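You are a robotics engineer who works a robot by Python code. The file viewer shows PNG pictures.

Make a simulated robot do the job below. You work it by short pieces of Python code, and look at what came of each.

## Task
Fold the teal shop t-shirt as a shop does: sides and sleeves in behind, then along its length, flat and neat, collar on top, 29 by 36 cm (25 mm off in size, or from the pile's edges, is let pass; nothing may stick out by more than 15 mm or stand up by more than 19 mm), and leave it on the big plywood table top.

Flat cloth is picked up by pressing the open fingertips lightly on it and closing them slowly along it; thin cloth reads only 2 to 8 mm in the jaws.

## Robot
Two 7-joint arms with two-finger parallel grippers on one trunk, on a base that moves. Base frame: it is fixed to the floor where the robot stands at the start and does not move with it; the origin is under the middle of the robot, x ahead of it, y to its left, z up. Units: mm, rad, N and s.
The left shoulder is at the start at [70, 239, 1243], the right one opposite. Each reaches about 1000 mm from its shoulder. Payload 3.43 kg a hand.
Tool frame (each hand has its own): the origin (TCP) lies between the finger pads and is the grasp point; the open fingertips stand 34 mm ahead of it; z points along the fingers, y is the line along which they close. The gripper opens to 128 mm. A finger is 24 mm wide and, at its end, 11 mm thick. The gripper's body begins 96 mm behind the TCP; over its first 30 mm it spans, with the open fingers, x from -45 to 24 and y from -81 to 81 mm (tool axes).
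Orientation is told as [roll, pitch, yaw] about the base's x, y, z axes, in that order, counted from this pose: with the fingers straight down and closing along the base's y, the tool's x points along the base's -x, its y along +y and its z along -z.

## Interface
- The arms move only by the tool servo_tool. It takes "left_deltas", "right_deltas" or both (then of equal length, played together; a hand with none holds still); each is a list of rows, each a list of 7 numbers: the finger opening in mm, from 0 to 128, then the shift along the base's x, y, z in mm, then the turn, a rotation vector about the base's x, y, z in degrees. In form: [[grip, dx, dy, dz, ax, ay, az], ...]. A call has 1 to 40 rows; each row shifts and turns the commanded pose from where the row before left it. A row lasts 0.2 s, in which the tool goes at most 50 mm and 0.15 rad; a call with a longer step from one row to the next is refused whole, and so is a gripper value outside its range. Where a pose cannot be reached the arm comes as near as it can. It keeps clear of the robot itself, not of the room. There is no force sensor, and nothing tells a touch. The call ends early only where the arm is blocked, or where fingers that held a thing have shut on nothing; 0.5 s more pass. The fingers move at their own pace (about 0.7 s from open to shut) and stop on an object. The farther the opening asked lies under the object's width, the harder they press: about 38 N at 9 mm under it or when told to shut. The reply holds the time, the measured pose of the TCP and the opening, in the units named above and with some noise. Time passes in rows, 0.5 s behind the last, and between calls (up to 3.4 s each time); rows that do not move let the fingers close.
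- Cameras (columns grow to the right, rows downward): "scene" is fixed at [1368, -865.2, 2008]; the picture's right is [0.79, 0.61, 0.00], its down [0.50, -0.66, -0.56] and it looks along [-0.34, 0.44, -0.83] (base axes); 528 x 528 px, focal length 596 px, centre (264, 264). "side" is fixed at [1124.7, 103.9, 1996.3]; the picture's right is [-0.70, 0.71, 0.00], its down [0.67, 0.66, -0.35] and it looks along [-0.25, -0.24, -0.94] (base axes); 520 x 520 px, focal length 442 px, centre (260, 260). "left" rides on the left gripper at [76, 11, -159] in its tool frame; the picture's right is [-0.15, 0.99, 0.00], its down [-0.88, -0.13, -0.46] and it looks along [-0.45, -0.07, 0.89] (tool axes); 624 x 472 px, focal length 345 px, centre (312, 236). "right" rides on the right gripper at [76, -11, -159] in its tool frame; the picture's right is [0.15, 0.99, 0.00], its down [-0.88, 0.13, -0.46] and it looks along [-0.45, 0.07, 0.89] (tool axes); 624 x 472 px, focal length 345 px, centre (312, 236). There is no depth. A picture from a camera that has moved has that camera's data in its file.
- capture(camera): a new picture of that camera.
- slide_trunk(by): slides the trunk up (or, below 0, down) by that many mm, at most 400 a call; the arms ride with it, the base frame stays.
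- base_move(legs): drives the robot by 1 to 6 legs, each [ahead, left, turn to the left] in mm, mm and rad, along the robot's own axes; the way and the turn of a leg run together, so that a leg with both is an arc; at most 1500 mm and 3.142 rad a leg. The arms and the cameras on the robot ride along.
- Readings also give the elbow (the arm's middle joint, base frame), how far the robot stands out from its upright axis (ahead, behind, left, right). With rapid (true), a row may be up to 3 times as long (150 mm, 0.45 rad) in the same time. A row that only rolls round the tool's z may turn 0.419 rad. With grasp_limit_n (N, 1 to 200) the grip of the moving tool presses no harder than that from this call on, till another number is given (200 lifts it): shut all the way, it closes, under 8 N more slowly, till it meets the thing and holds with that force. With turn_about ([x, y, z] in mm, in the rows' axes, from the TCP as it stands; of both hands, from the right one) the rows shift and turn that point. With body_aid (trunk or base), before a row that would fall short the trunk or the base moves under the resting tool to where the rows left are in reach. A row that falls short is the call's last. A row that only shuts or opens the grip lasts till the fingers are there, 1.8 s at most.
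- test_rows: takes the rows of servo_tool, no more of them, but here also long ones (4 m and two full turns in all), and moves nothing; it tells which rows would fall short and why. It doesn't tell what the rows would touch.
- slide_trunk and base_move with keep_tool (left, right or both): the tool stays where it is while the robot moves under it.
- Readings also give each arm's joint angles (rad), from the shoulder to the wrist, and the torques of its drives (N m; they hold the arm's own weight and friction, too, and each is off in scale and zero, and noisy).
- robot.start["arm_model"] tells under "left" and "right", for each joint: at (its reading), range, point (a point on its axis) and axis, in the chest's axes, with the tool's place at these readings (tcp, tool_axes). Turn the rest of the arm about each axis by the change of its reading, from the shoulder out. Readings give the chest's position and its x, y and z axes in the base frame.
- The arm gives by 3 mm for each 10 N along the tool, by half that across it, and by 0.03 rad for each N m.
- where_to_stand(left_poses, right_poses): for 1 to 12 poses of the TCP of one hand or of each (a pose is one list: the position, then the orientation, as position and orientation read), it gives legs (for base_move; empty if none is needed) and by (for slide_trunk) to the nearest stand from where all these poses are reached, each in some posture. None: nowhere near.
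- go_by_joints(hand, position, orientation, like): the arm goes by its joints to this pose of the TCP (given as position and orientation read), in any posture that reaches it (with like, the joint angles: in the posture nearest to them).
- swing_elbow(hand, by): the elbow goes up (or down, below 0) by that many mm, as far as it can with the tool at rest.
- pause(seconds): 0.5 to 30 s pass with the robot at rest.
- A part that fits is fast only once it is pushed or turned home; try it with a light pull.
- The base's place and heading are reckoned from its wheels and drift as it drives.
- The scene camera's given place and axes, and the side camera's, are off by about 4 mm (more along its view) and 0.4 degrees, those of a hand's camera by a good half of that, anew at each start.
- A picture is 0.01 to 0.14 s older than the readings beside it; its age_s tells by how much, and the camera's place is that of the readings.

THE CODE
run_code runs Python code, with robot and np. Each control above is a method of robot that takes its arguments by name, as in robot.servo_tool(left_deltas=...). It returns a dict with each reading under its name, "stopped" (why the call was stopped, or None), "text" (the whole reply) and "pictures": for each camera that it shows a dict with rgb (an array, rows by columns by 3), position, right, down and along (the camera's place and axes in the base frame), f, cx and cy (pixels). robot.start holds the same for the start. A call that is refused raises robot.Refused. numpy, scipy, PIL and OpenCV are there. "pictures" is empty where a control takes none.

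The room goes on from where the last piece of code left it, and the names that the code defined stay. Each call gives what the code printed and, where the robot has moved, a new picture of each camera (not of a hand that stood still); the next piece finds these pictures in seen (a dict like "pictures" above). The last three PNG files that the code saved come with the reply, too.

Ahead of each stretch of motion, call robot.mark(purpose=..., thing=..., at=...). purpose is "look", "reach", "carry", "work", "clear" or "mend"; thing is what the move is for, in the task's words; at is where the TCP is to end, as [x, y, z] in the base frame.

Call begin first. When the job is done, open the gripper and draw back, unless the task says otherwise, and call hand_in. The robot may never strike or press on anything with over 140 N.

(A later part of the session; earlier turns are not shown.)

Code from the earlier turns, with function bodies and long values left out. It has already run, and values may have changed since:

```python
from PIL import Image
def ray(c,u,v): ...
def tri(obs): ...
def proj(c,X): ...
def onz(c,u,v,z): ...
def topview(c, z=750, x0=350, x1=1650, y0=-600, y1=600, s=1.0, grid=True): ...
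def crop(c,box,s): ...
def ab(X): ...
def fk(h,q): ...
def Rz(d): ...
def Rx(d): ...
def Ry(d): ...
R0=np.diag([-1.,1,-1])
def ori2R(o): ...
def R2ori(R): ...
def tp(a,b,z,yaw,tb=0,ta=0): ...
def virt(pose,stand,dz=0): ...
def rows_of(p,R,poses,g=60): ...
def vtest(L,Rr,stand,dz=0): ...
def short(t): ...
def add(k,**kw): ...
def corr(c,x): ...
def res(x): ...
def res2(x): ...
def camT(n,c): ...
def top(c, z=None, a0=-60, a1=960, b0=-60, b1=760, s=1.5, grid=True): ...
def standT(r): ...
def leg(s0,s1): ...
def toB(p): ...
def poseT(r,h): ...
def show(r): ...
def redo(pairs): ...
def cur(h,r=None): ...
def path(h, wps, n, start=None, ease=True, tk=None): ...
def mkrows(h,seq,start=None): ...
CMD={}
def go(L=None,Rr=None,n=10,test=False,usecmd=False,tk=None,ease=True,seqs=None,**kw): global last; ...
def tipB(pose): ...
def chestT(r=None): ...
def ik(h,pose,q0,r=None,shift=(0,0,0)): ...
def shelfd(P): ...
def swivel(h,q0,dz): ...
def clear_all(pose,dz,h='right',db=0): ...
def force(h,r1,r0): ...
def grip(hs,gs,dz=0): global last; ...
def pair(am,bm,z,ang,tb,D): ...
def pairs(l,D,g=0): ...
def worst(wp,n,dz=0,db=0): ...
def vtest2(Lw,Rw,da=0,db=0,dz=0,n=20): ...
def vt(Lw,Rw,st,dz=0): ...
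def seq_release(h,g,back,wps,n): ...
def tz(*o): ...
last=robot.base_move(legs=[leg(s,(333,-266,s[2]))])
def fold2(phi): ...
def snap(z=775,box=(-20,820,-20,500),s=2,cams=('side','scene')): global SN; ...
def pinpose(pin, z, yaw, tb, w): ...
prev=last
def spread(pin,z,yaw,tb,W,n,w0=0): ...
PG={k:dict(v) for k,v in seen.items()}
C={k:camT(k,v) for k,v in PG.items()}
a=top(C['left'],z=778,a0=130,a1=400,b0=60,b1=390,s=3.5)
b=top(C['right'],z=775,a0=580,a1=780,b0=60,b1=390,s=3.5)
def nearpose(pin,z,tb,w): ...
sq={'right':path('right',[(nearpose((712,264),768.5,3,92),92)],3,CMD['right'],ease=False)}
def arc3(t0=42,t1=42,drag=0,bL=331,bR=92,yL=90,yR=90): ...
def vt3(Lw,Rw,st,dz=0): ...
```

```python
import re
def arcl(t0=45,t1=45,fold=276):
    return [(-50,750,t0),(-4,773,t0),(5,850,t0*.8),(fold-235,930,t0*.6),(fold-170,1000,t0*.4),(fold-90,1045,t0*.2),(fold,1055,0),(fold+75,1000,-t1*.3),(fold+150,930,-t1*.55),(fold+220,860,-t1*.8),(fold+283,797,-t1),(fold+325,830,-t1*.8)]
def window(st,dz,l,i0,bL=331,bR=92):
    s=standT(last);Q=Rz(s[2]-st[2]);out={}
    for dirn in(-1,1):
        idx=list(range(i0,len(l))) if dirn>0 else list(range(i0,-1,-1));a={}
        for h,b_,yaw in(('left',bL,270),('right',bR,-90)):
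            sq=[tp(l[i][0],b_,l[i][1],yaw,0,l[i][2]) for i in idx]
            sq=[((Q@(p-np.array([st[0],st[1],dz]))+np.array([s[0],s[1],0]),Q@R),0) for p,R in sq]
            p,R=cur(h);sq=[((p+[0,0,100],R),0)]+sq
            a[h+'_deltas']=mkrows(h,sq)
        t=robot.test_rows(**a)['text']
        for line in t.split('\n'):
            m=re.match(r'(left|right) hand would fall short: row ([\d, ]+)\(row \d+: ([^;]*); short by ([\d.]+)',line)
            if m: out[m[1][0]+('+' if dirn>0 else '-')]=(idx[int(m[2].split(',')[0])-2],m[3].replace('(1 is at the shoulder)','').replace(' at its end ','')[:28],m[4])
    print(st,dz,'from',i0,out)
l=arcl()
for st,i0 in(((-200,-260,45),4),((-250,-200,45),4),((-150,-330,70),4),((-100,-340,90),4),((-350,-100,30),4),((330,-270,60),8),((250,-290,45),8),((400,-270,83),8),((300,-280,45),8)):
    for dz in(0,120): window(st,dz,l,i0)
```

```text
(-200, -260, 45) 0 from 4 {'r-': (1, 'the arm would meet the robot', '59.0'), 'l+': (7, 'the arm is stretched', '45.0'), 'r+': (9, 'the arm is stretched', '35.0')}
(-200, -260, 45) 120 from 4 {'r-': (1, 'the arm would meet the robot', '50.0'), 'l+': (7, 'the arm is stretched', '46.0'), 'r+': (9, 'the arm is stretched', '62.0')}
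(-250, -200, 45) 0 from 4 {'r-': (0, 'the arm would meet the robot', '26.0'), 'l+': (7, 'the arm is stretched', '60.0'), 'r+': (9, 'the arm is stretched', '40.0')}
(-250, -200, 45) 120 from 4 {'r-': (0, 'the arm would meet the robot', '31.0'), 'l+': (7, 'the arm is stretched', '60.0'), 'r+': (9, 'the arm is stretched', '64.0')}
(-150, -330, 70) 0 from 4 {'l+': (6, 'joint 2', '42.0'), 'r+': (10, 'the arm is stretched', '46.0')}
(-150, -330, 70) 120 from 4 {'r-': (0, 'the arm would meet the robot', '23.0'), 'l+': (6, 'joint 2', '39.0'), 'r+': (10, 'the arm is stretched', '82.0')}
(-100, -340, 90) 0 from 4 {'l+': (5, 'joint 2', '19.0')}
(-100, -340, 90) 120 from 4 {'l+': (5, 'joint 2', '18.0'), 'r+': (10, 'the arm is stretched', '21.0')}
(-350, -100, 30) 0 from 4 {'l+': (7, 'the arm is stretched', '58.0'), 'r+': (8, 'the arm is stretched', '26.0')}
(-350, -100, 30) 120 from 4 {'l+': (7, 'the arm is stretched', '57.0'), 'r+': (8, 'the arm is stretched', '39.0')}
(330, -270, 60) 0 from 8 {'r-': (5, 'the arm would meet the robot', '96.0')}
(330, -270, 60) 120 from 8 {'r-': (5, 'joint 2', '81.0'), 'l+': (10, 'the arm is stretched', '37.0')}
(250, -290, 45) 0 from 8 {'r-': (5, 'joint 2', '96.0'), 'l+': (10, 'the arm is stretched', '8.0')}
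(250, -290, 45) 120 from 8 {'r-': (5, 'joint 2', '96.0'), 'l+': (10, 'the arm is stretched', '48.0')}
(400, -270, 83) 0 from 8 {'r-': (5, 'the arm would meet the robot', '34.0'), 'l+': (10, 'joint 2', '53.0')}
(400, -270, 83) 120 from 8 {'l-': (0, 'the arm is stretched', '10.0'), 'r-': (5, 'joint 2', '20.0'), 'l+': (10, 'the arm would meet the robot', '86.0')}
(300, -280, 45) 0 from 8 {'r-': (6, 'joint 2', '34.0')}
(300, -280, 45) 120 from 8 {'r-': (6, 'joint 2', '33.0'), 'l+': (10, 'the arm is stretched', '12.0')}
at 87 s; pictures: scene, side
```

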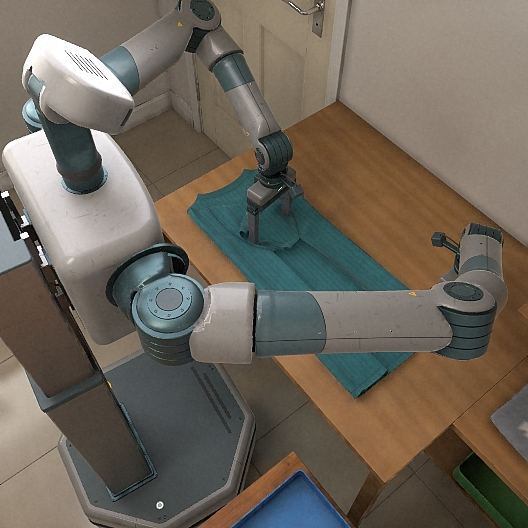

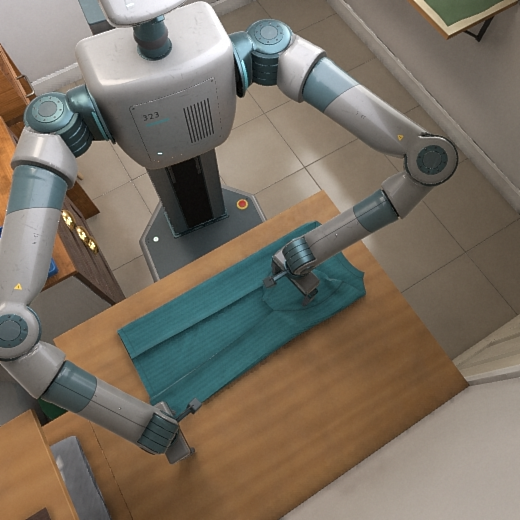

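```python
l=arcl()
for st,i0 in(((-200,-300,58),4),((-230,-280,55),4),((-260,-250,50),4),((-180,-320,62),4),((330,-270,66),8),((350,-275,63),8),((320,-270,70),8),((-50,-370,58),6),((100,-385,60),6),((220,-340,62),6)):
    window(st,0,l,i0)
```

```text
(-200, -300, 58) 0 from 4 {'r-': (0, 'the arm would meet the robot', '6.0'), 'l+': (6, 'the arm is stretched', '14.0'), 'r+': (9, 'the arm is stretched', '11.0')}
(-230, -280, 55) 0 from 4 {'l+': (6, 'the arm is stretched', '15.0'), 'r+': (9, 'the arm is stretched', '32.0')}
(-260, -250, 50) 0 from 4 {'l+': (6, 'the arm is stretched', '5.0'), 'r+': (9, 'the arm is stretched', '56.0')}
(-180, -320, 62) 0 from 4 {'r-': (0, 'the arm would meet the robot', '6.0'), 'l+': (6, 'the arm is stretched', '27.0'), 'r+': (10, 'the arm is stretched', '88.0')}
(330, -270, 66) 0 from 8 {'r-': (5, 'the arm would meet the robot', '72.0'), 'l+': (10, 'joint 2', '21.0')}
(350, -275, 63) 0 from 8 {'r-': (5, 'the arm would meet the robot', '96.0')}
(320, -270, 70) 0 from 8 {'r-': (5, 'the arm would meet the robot', '48.0'), 'l+': (10, 'joint 2', '45.0')}
(-50, -370, 58) 0 from 6 {'r-': (2, 'joint 2, 6', '74.0'), 'l+': (7, 'the arm is stretched', '44.0'), 'r+': (10, 'the arm is stretched', '39.0')}
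(100, -385, 60) 0 from 6 {'r-': (4, 'joint 2', '18.0'), 'l+': (8, 'the arm is stretched', '52.0')}
(220, -340, 62) 0 from 6 {'r-': (4, 'joint 2', '95.0'), 'l+': (9, 'the arm is stretched', '35.0')}
at 87 s; pictures: scene, side
```

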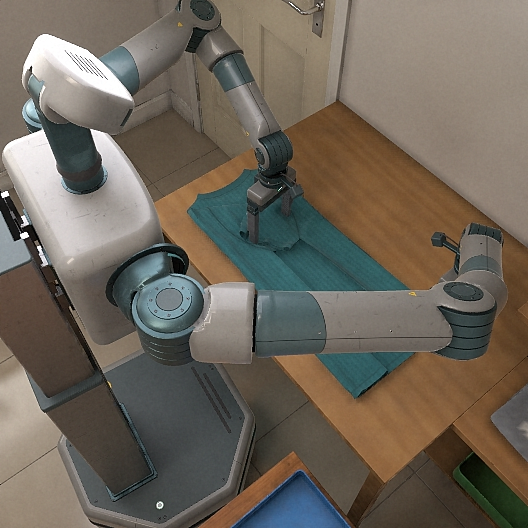

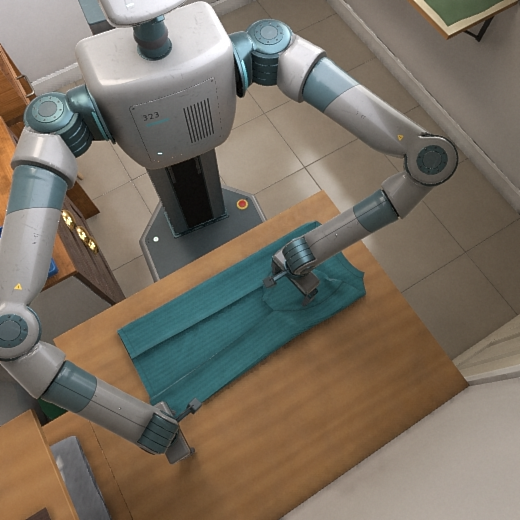

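```python
Lw=[(tp(255,216,812,190,-1),118),(tp(190,213,825,184),124),(tp(136,212,808,180),128)]
Rw=[(tp(712,398,812,0,1),90),(tp(690,330,860,-20),80),(tp(660,220,890,-45),70)]
go(Lw,Rw,n=10,tk=[0,45,115,185],usecmd=True,test=True)
robot.mark(purpose='reach',thing='shoulders of the teal t-shirt',at=toB([136,212,808]))
go(Lw,Rw,n=10,tk=[0,45,115,185],usecmd=True)
snap()
```

```text
test [(np.float64(27.6), np.float64(2.1)), (np.float64(37.7), np.float64(8.7))] every row is in reach
Traceback (most recent call last):
  File "code47", line 6, in <module>
    go(Lw,Rw,n=10,tk=[0,45,115,185],usecmd=True)
    ~~^^^^^^^^^^^^^^^^^^^^^^^^^^^^^^^^^^^^^^^^^^
  File "code13", line 36, in go
    last=robot.servo_tool(**a,**kw)
Refused: row 7 steps farther than a row can; nothing moved
at 87 s; pictures: scene, side
```

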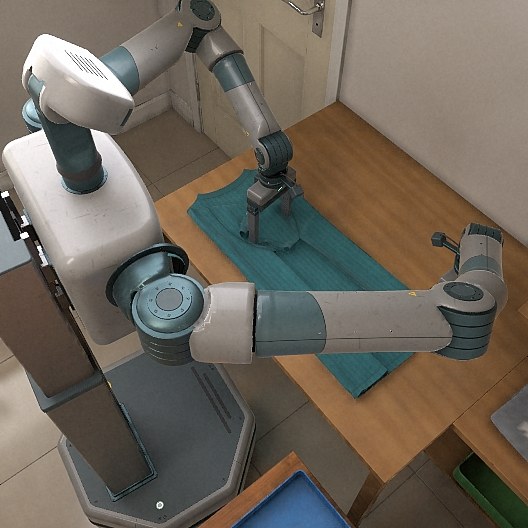

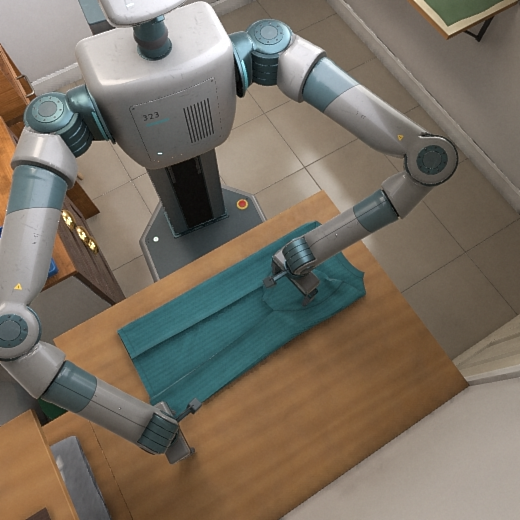

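```python
robot.mark(purpose='reach',thing='shoulders of the teal t-shirt',at=toB([136,212,808]))
go(Lw,Rw,n=12,tk=[0,45,115,185],usecmd=True)
snap()
```

```text
[(np.float64(23.7), np.float64(1.8)), (np.float64(33.9), np.float64(7.3))]
t 90.0 stopped None stand [ 329.4 -267.9   82.6] chest z 1231.1
left tip [135.9 211.4 808.7] z [ 0.004 -0.003 -1.   ] gap 126.5 elbow [-161.  166. 1239.] q [1.658, 0.855, -2.176, 2.213, -1.868, 1.107, -0.04] tau [20.32, -1.43, 6.64, -1.18, -0.06, 0.08, -0.28]
right tip [658.5 221.  890.1] z [ 0.002 -0.005 -1.   ] gap 70.6 elbow [ 908.   40. 1303.] q [1.859, 0.81, -2.169, 2.051, -1.567, 1.141, 0.267] tau [21.43, -1.7, 8.56, 0.14, -0.42, 0.05, 0.12]
at 90 s; pictures: scene, right, left, side, t1.png, t2.png
```

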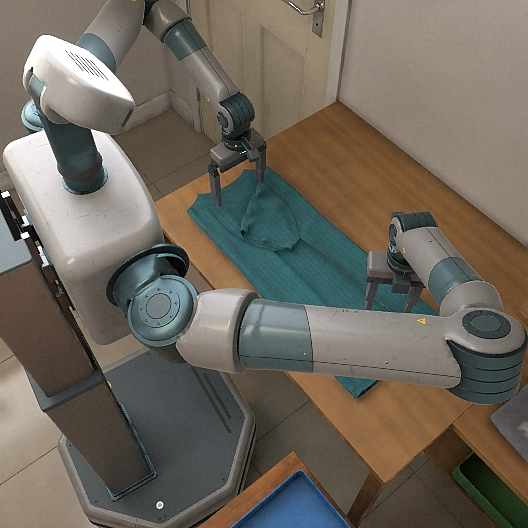

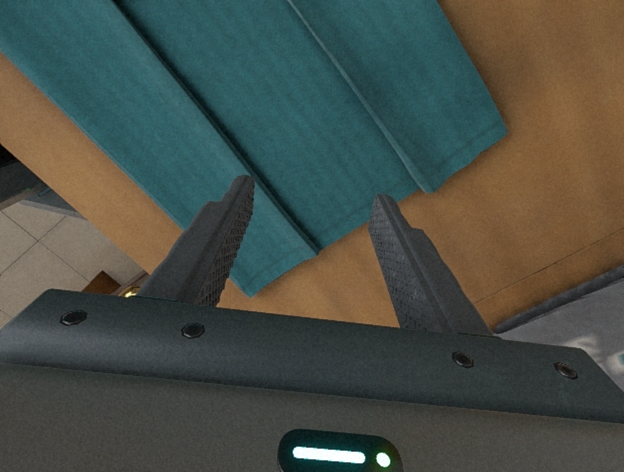

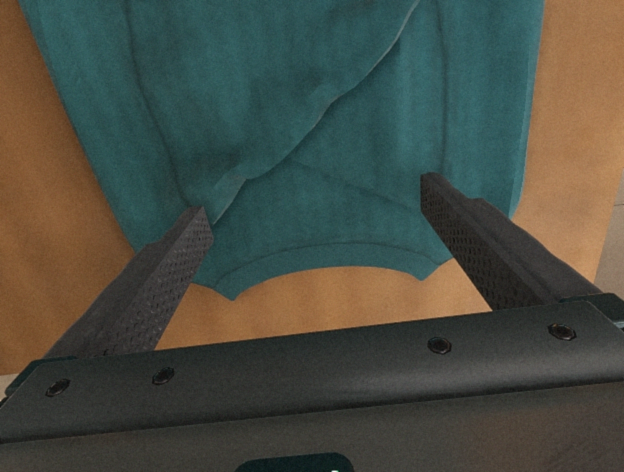

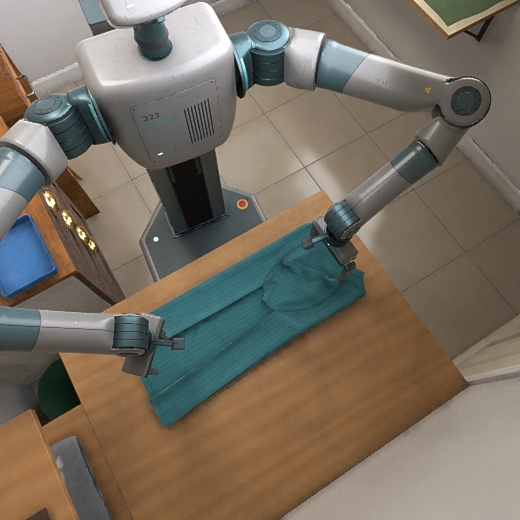

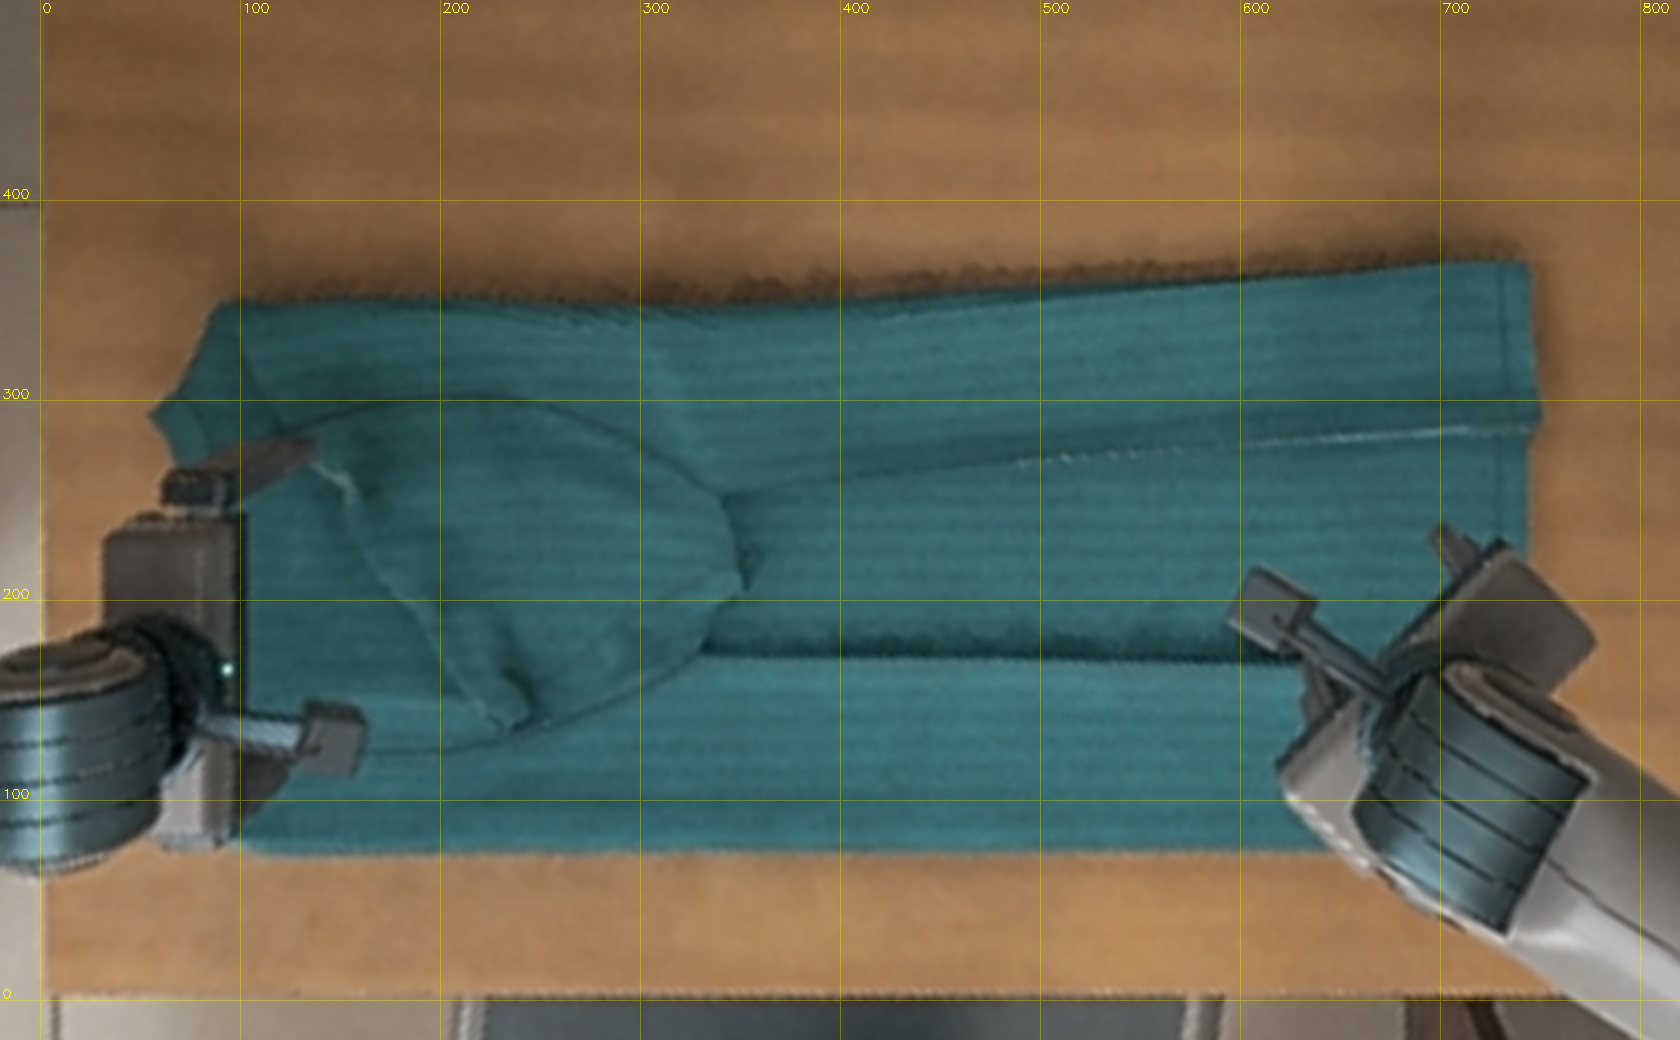

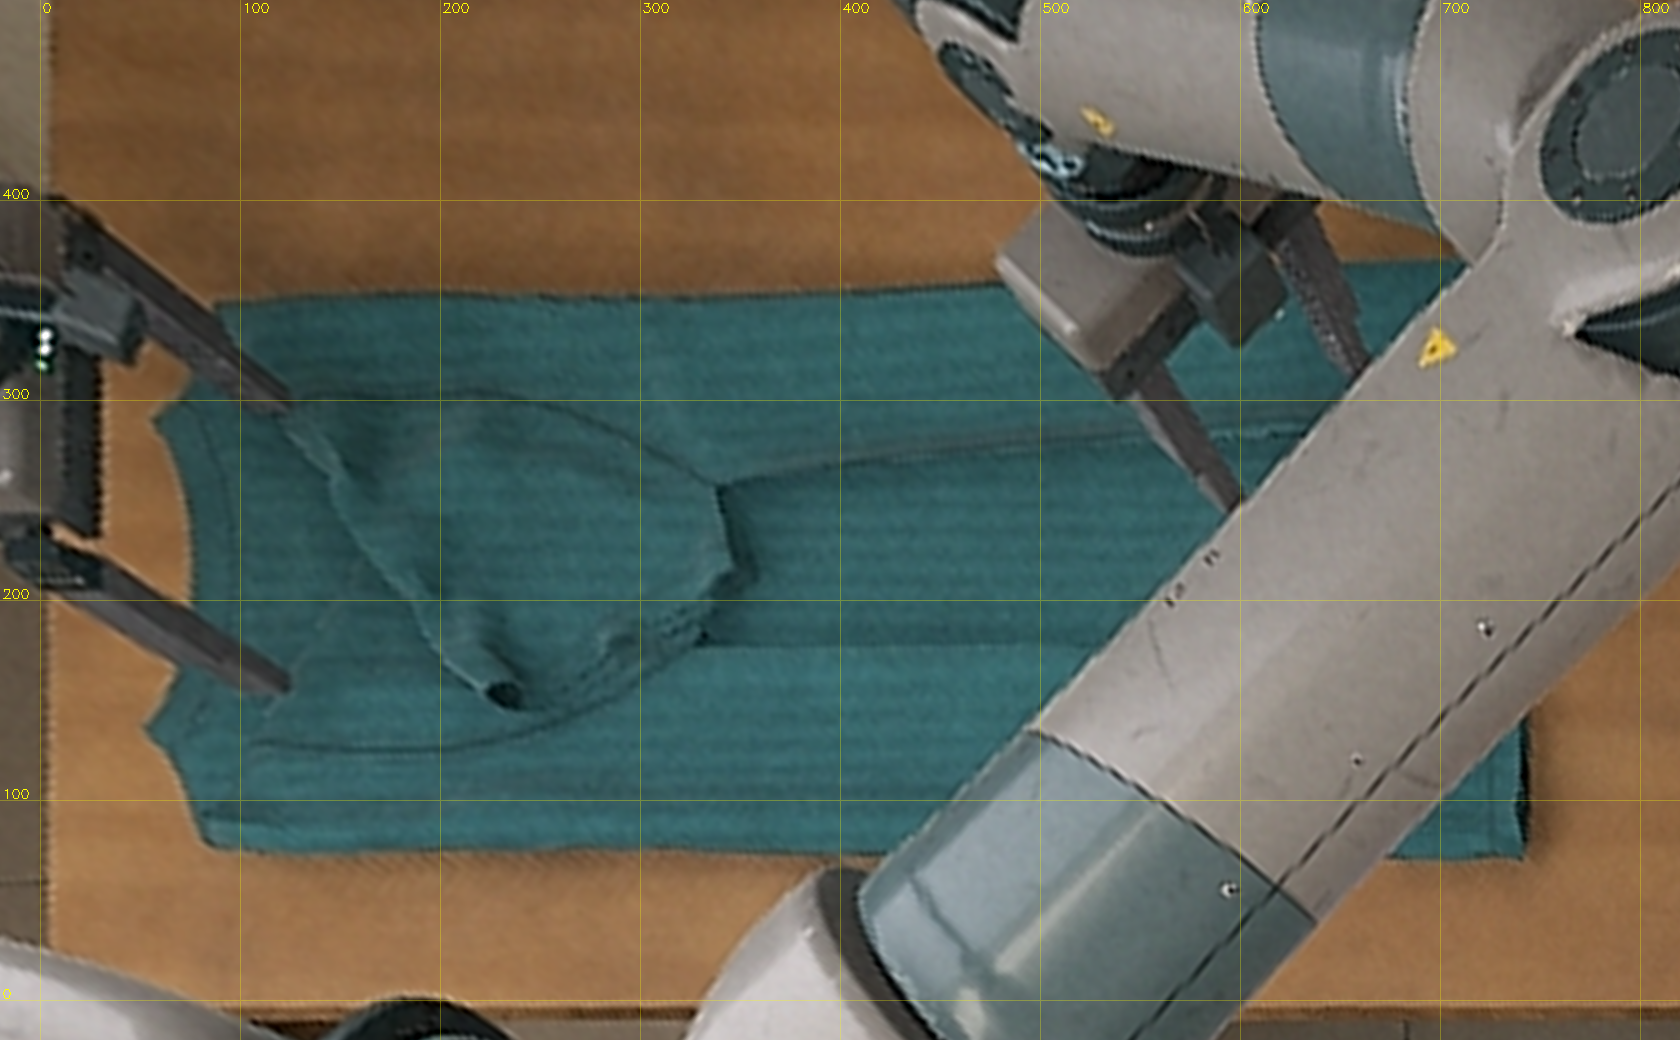

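```python
prev=last
robot.mark(purpose='reach',thing='shoulders of the teal t-shirt',at=toB([143,212,808]))
go([(tp(143,212,788,180),128),(tp(143,212,769,180),128)],None,n=6,usecmd=True)
f=force('left',last,prev);print(f.round(1))
if 4<-f[2]<22:
    robot.mark(purpose='work',thing='teal t-shirt',at=toB([13,212,808]))
    go([(tp(13,212,769,180),128)],None,n=13,usecmd=True)
snap(box=(-120,720,-20,500))
```

```text
[(np.float64(8.2), np.float64(0.0))]
t 91.6 stopped None stand [ 329.4 -267.9   82.6] chest z 1232.0
left tip [143.2 211.  774. ] z [ 0.003 -0.    -1.   ] gap 126.5 elbow [-148.  175. 1218.] q [1.585, 0.815, -2.192, 2.166, -1.941, 1.065, -0.007] tau [16.69, -2.51, 4.28, -1.35, -0.15, -0.36, -0.31]
right tip [659.3 220.2 890. ] z [ 0.002 -0.005 -1.   ] gap 70.6 elbow [ 908.   40. 1304.] q [1.857, 0.81, -2.171, 2.051, -1.569, 1.14, 0.264] tau [21.15, -2.71, 8.86, -0.05, -0.43, 0.03, -0.02]
[ 2.2 -0.5 -9.7]
[(np.float64(13.0), np.float64(0.0))]
t 94.6 stopped None stand [ 329.5 -267.9   82.6] chest z 1232.0
left tip [ 15.5 212.  774. ] z [ 0.009 -0.    -1.   ] gap 126.5 elbow [-249.   70. 1210.] q [1.543, 1.159, -2.128, 2.135, -1.916, 1.084, -0.387] tau [13.07, 1.1, 3.11, -2.49, -0.53, 0.94, -0.33]
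right tip [659.3 220.5 889.9] z [ 0.001 -0.006 -1.   ] gap 70.6 elbow [ 908.   41. 1303.] q [1.857, 0.81, -2.171, 2.049, -1.569, 1.14, 0.264] tau [21.75, -2.75, 9.01, 0.06, -0.36, 0.1, 0.07]
at 95 s; pictures: scene, left, side, t1.png, t2.png
```

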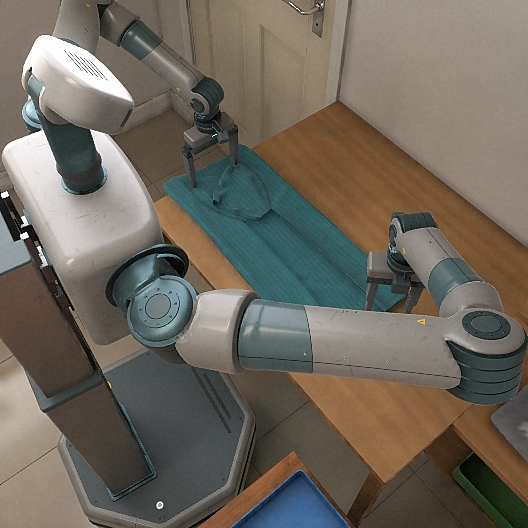

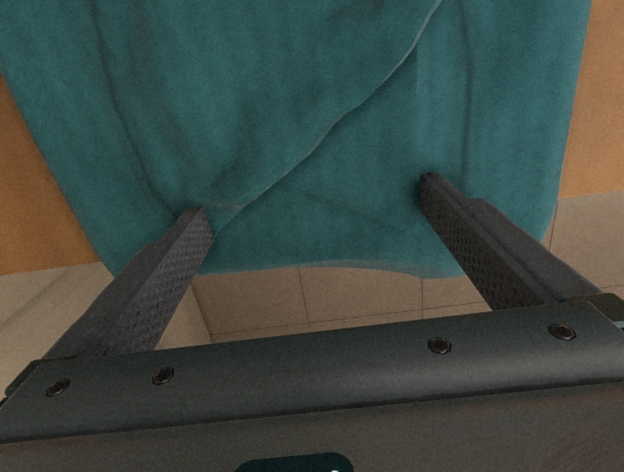

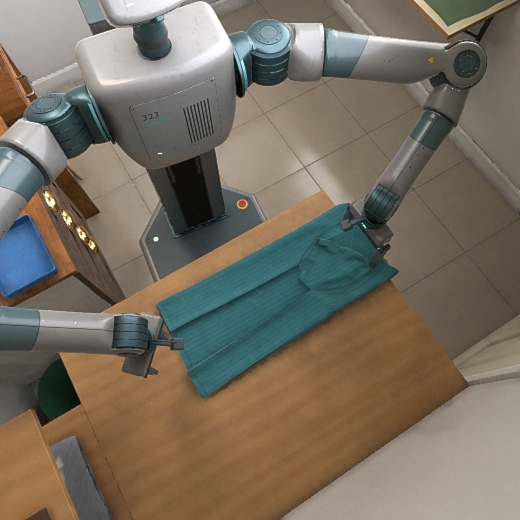

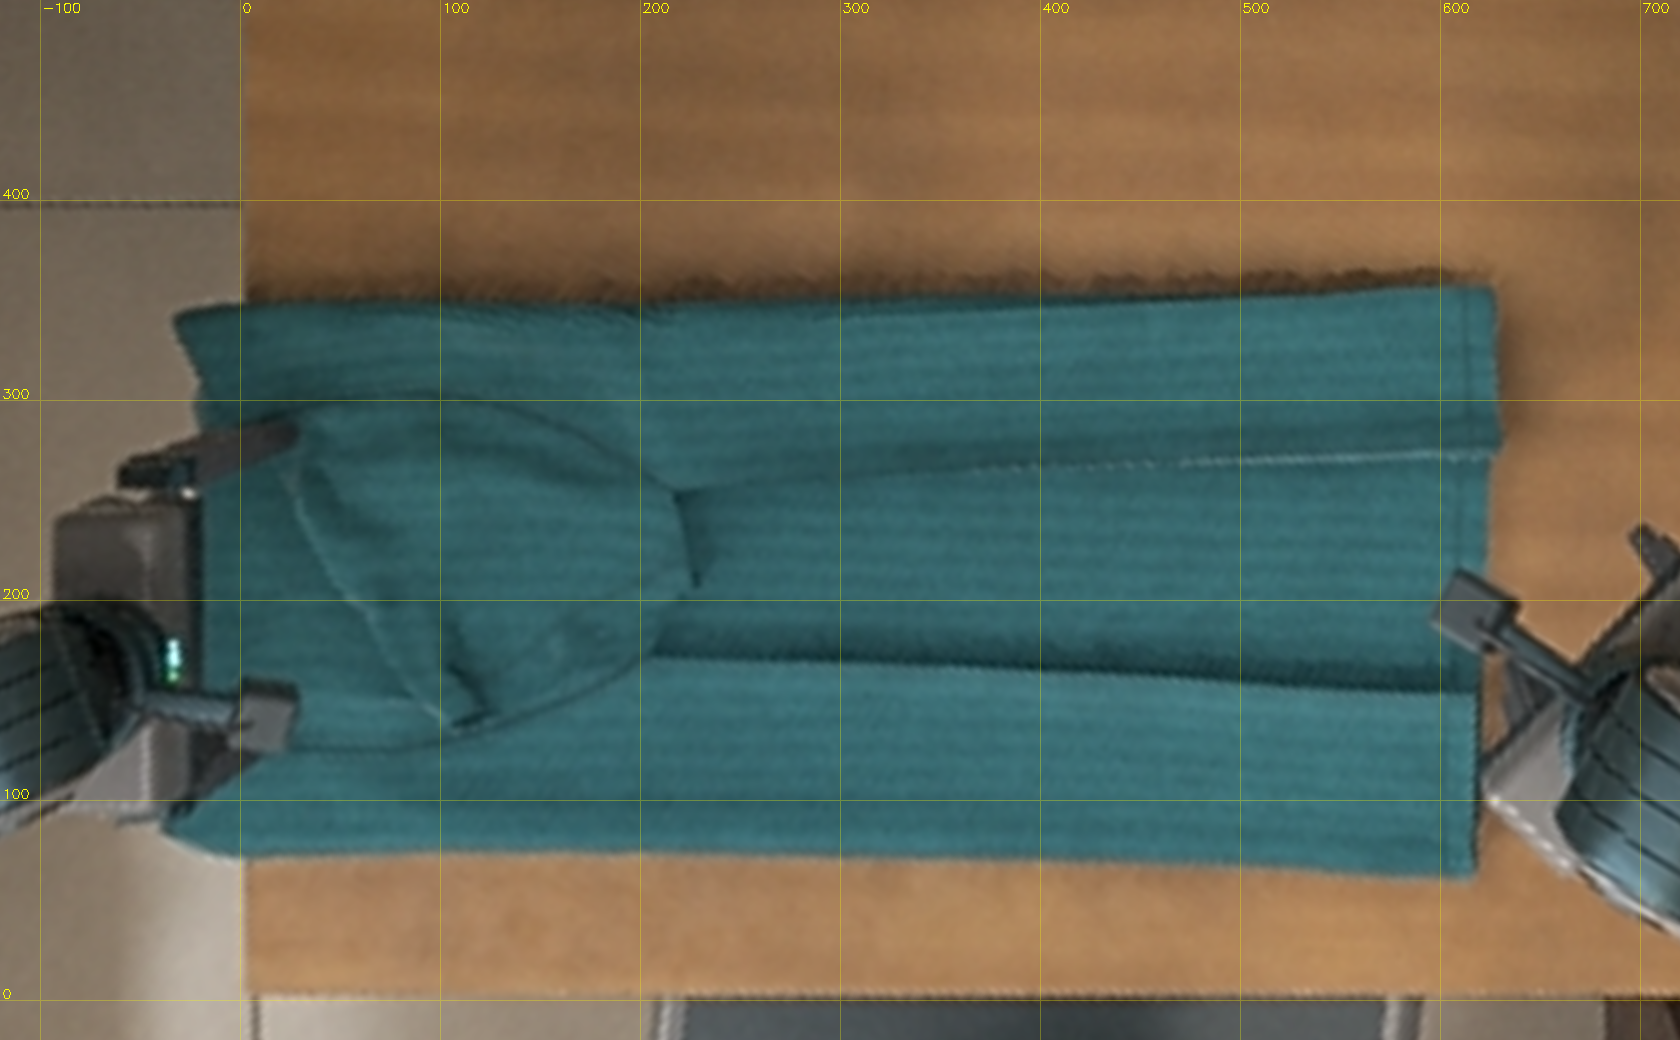

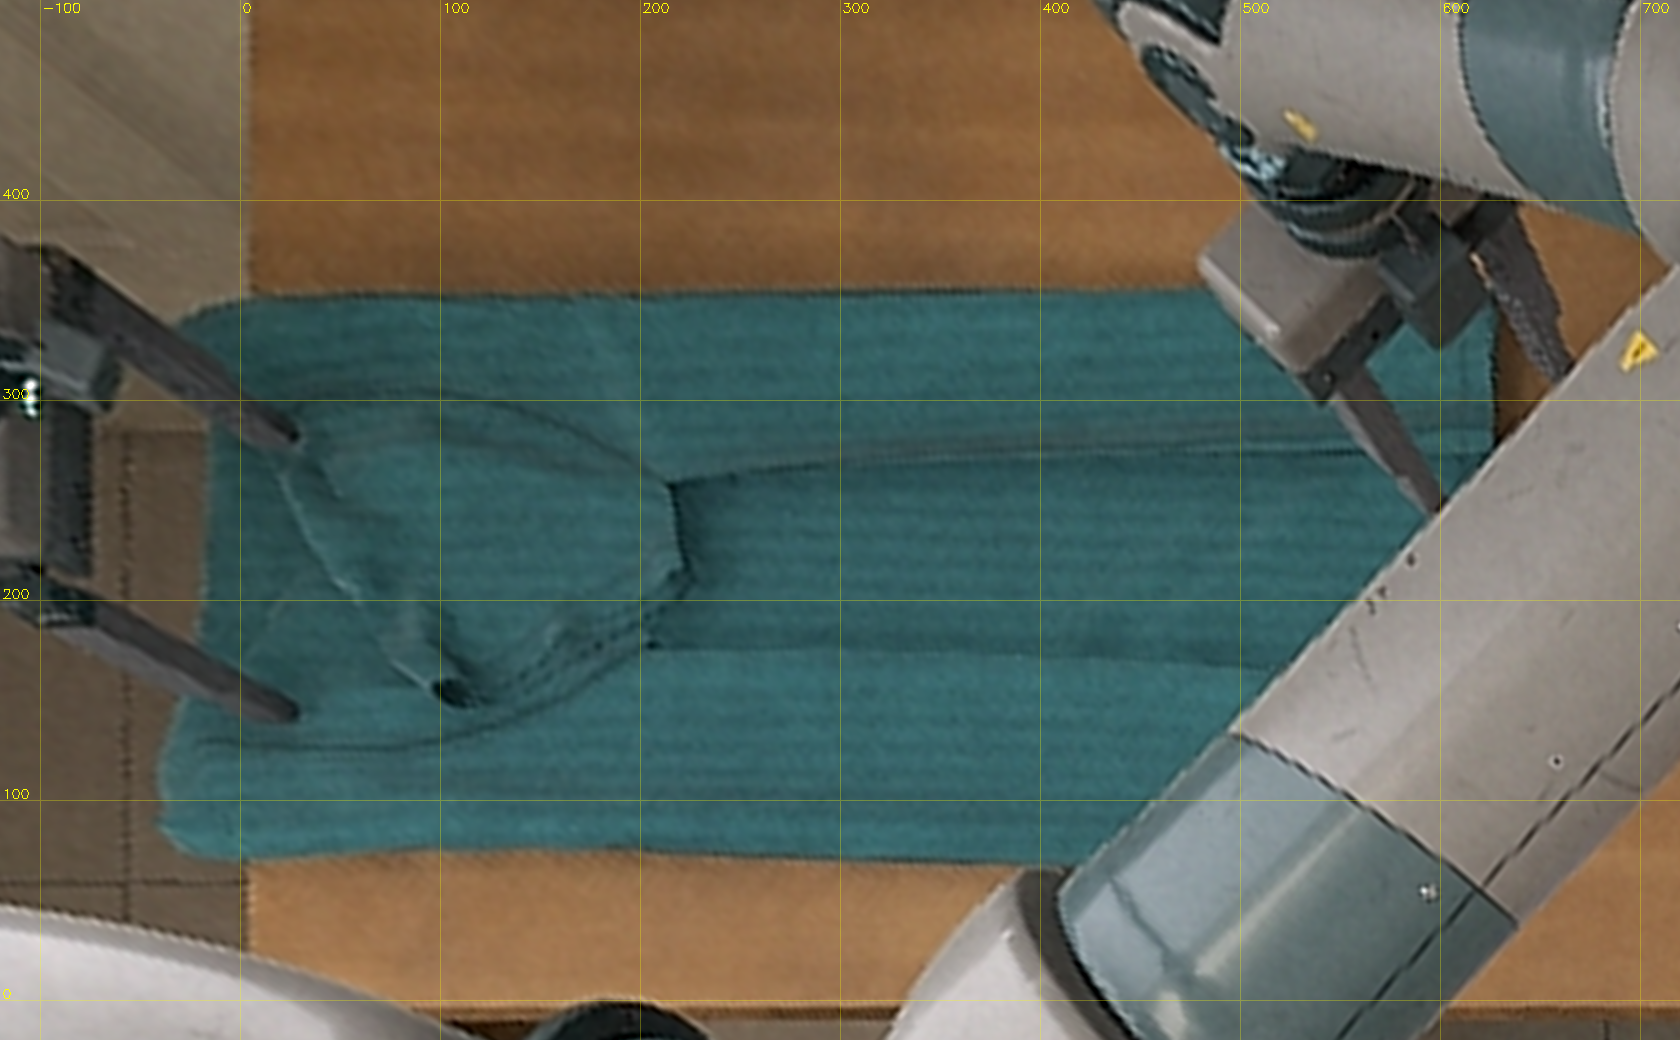

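```python
A_=(-238,-280,55);s=standT(last)
def fromstand(pose,st,s):
    Q=Rz(s[2]-st[2]);return Q@(pose[0]-np.array([st[0],st[1],0]))+np.array([s[0],s[1],0]),Q@pose[1]
pl=fromstand(tp(-10,331,880,270,0,10),A_,s);pr=fromstand(tp(-10,92,880,-90,0,10),A_,s);print(pl[0],pr[0])
Lw=[(tp(20,214,812,182),124),(tp(110,265,868,235,0,3),100),(pl,80)]
Rw=[(tp(620,205,892,-47),72),(tp(490,160,890,-55,0,4),76),(pr,80)]
go(Lw,Rw,n=20,tk=[0,35,190,345],usecmd=True,test=True)
```

```text
[242.8395873  376.41481571 913.4834636 ] [353.70161172 164.6824102  913.4834636 ]
test [(np.float64(25.8), np.float64(8.2)), (np.float64(21.6), np.float64(1.3))] every row is in reach
at 95 s; pictures: scene, side
```

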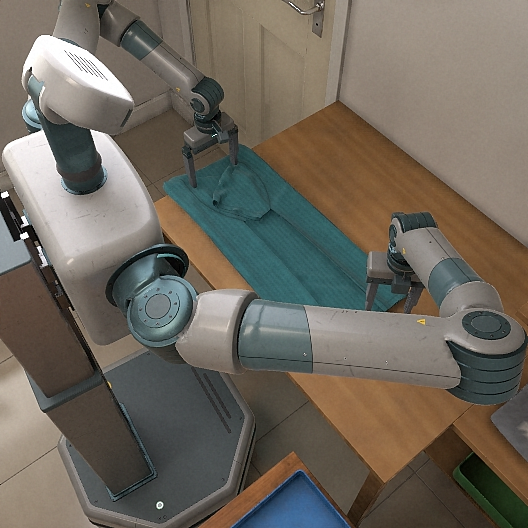

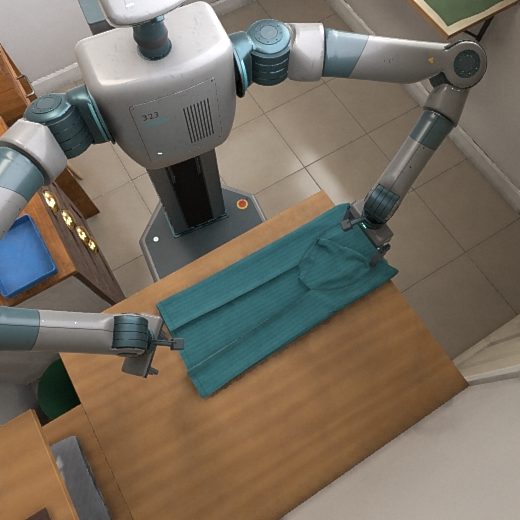

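```python
robot.mark(purpose='reach',thing='shoulders of the teal t-shirt',at=toB([-28,331,797]))
go(Lw,Rw,n=20,tk=[0,35,190,345],usecmd=True)
if last['stopped'] is None:
    s=standT(last);Wp=(110,-415,70)
    last=robot.base_move(legs=[leg(s,Wp),leg(Wp,A_)]);show(last)
snap(box=(-120,720,-20,500))
```

```text
[(np.float64(25.8), np.float64(8.2)), (np.float64(21.6), np.float64(1.3))]
t 100.6 stopped None stand [ 329.5 -267.9   82.6] chest z 1232.5
left tip [248.6 378.5 881.3] z [ 0.153  0.082 -0.985] gap 80.6 elbow [ -89.  212. 1234.] q [1.599, 0.665, -1.836, 1.775, -1.635, 1.148, 1.724] tau [25.49, -2.14, 9.03, -3.12, -0.31, -0.27, -0.21]
right tip [358.  168.6 879.2] z [ 0.155  0.074 -0.985] gap 79.6 elbow [ 611.  193. 1306.] q [1.777, 0.019, -2.025, 2.033, -1.614, 1.251, 1.374] tau [22.53, 2.96, 8.26, 0.27, -0.48, 0.24, 0.11]
t 104.6 stopped None stand [-221.6 -288.6   55.7] chest z 1232.5
left tip [  9.2 324.8 881.4] z [ 0.172  0.003 -0.985] gap 80.6 elbow [-368.  335. 1234.] q [1.597, 0.661, -1.836, 1.773, -1.635, 1.15, 1.726] tau [25.68, -0.39, 8.6, -2.73, -0.32, -0.28, -0.31]
right tip [  8.8  88.2 879.8] z [ 0.17  -0.004 -0.985] gap 79.6 elbow [ 243.   -7. 1307.] q [1.777, 0.021, -2.023, 2.035, -1.614, 1.251, 1.375] tau [22.66, 1.33, 8.96, 0.05, -0.42, 0.33, 0.05]
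at 105 s; pictures: scene, right, left, side, t1.png, t2.png
```

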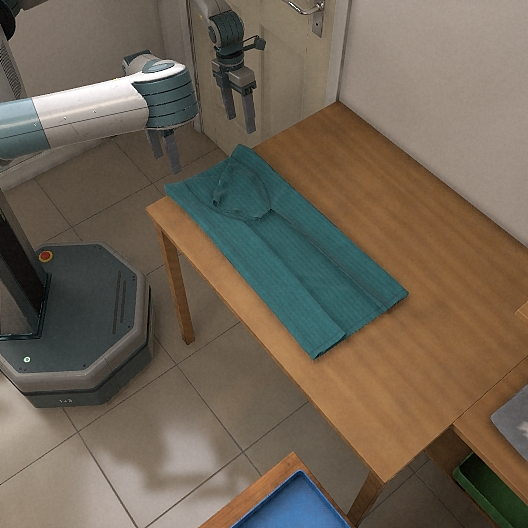

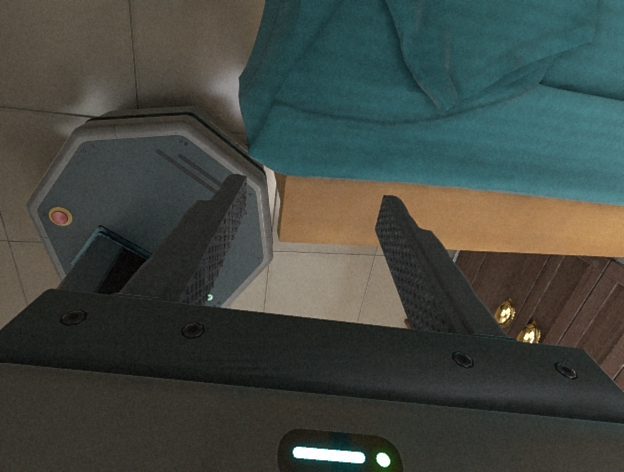

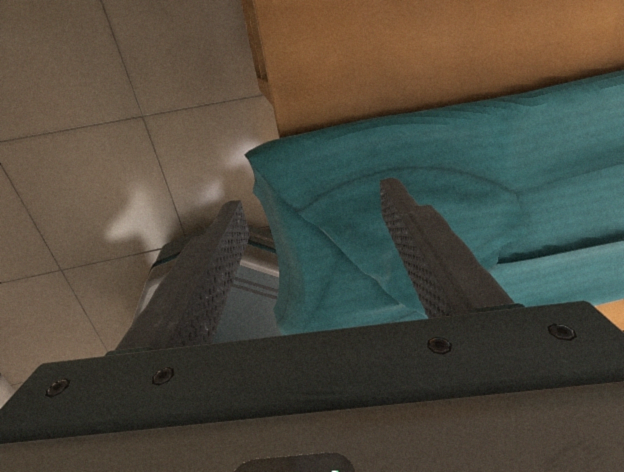

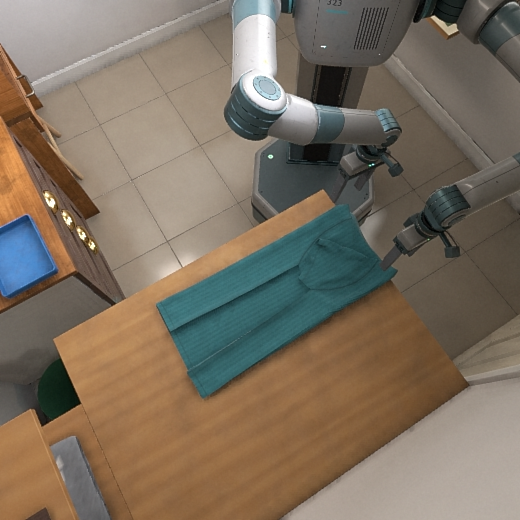

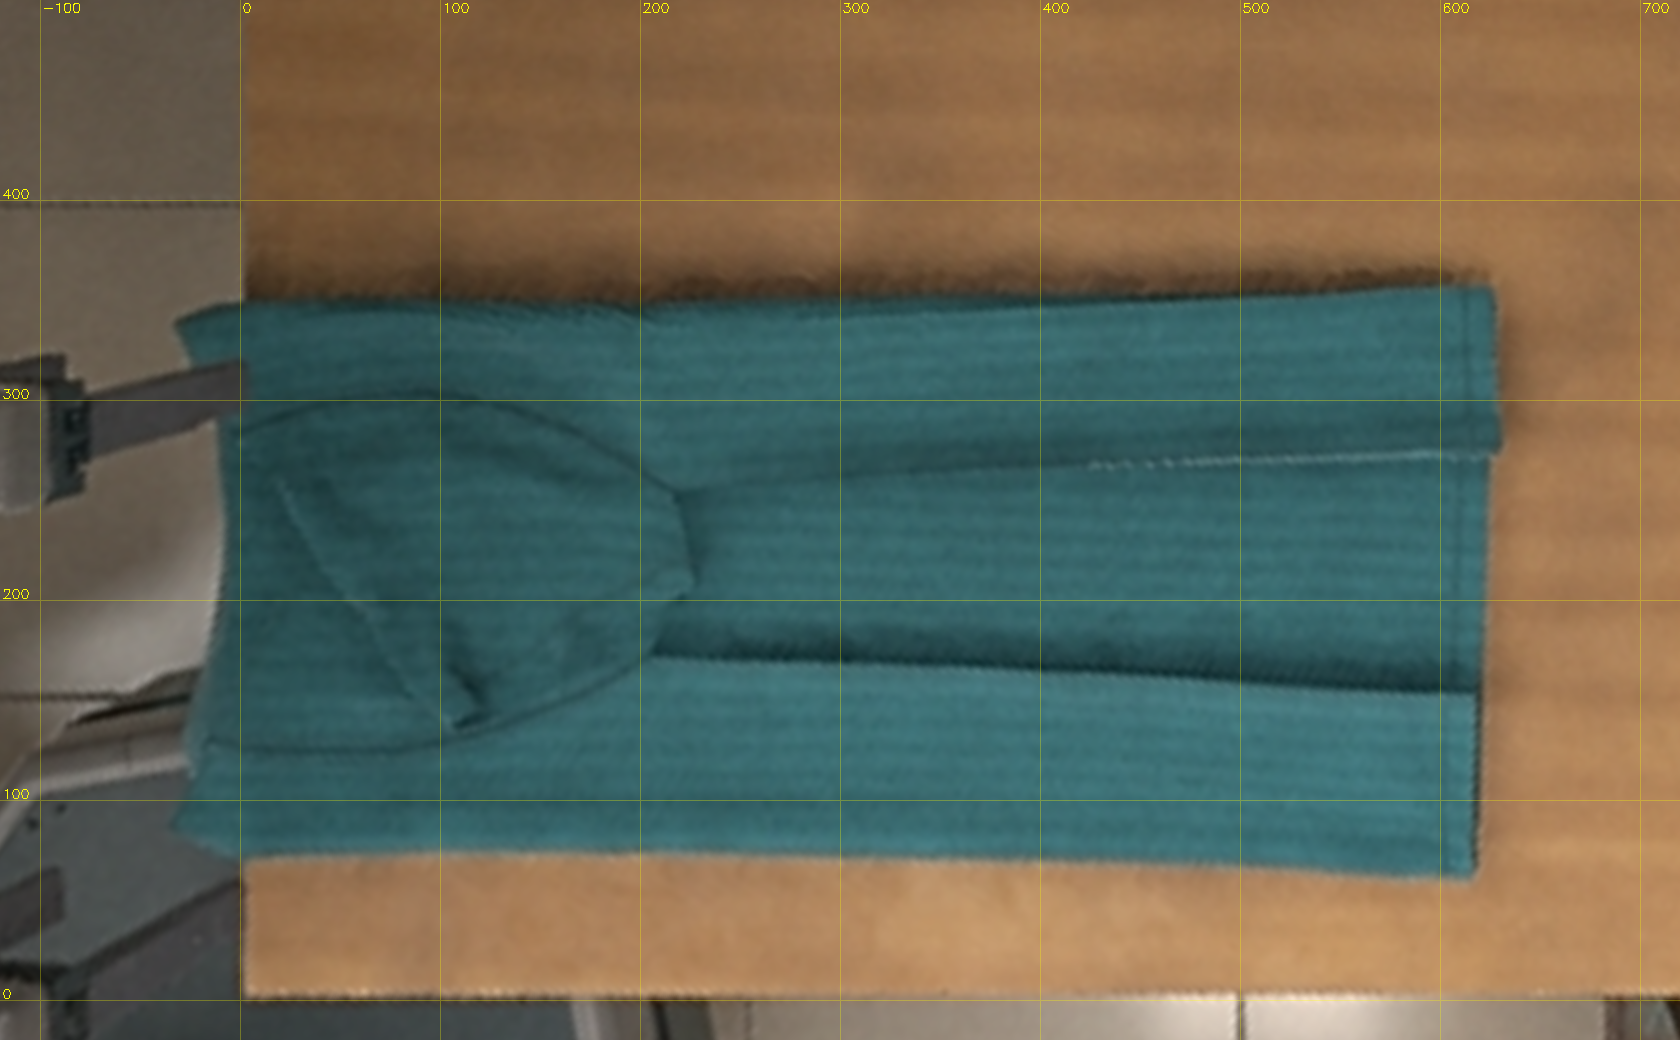

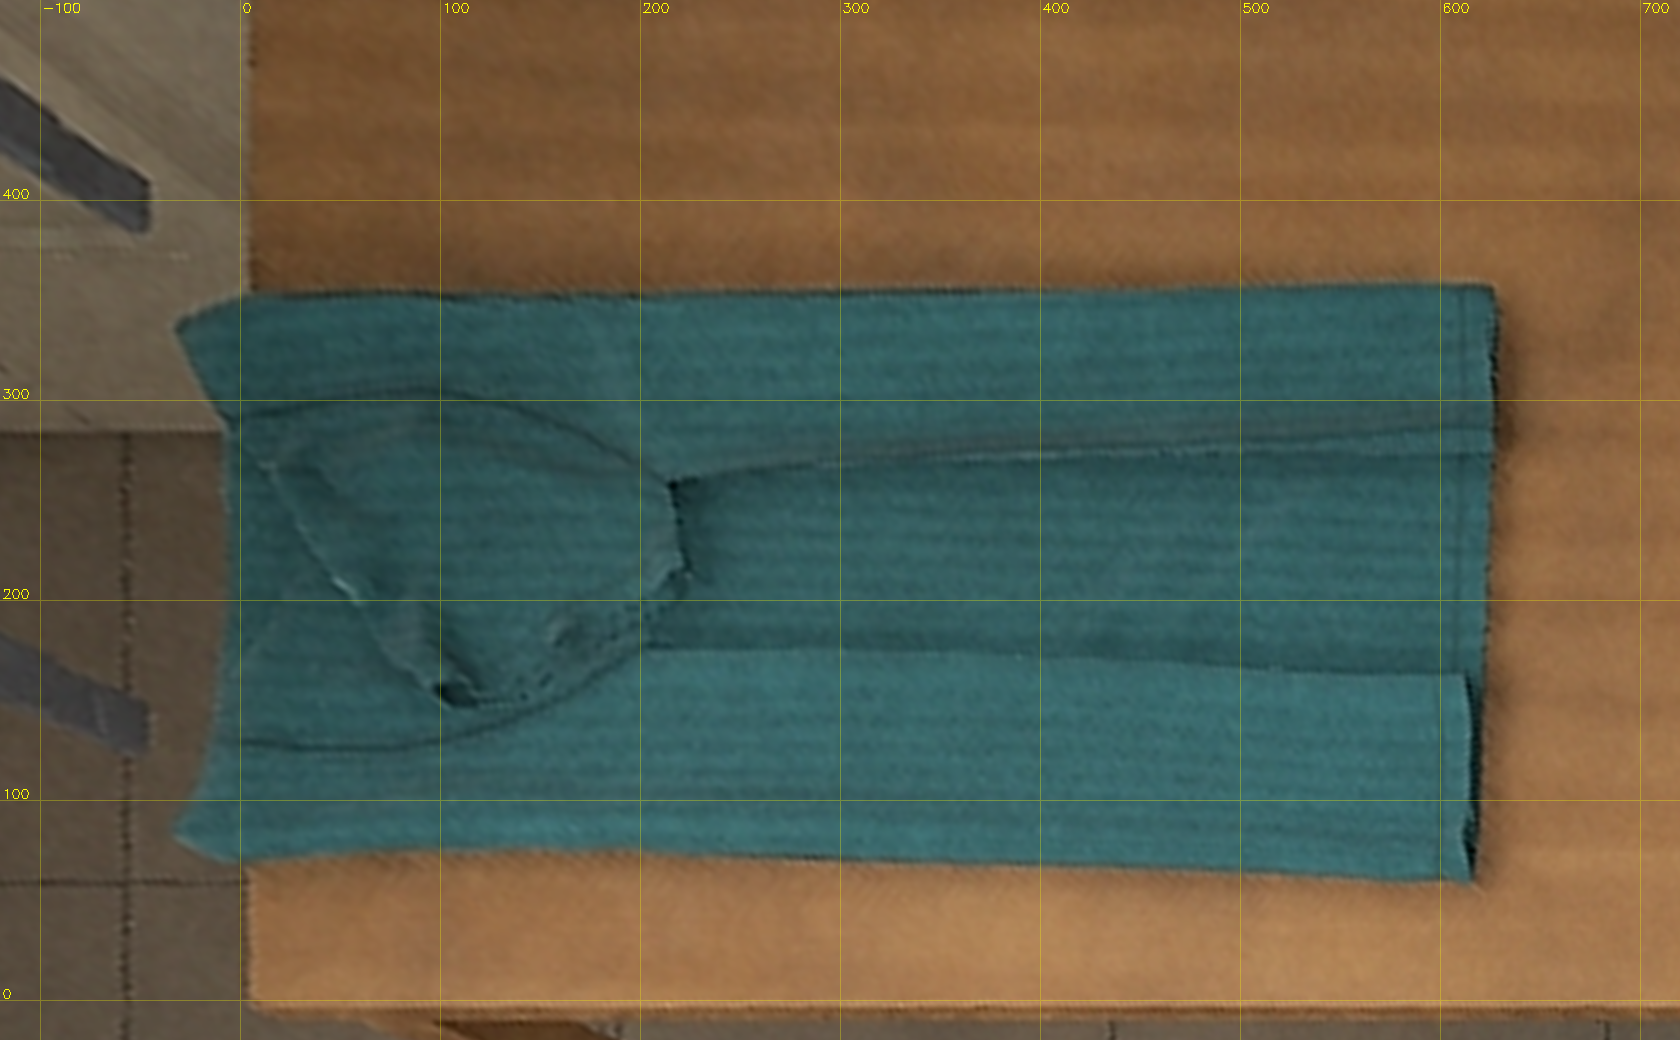

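```python
PH={k:dict(v) for k,v in seen.items()}
C={k:camT(k,v) for k,v in PH.items()}
a=top(C['left'],z=770,a0=-100,a1=140,b0=180,b1=480,s=4);b=top(C['right'],z=770,a0=-100,a1=140,b0=-40,b1=260,s=4)
Image.fromarray(np.hstack([a,b])).save('t1.png')
a=crop(seen['left'],(200,80,400,340),4);b=crop(seen['right'],(200,0,400,260),4)
im=Image.new('RGB',(1600,1040));im.paste(a,(0,0));im.paste(b,(800,0));im.save('c.png')
```

```text
at 105 s; pictures: t1.png, c.png
```

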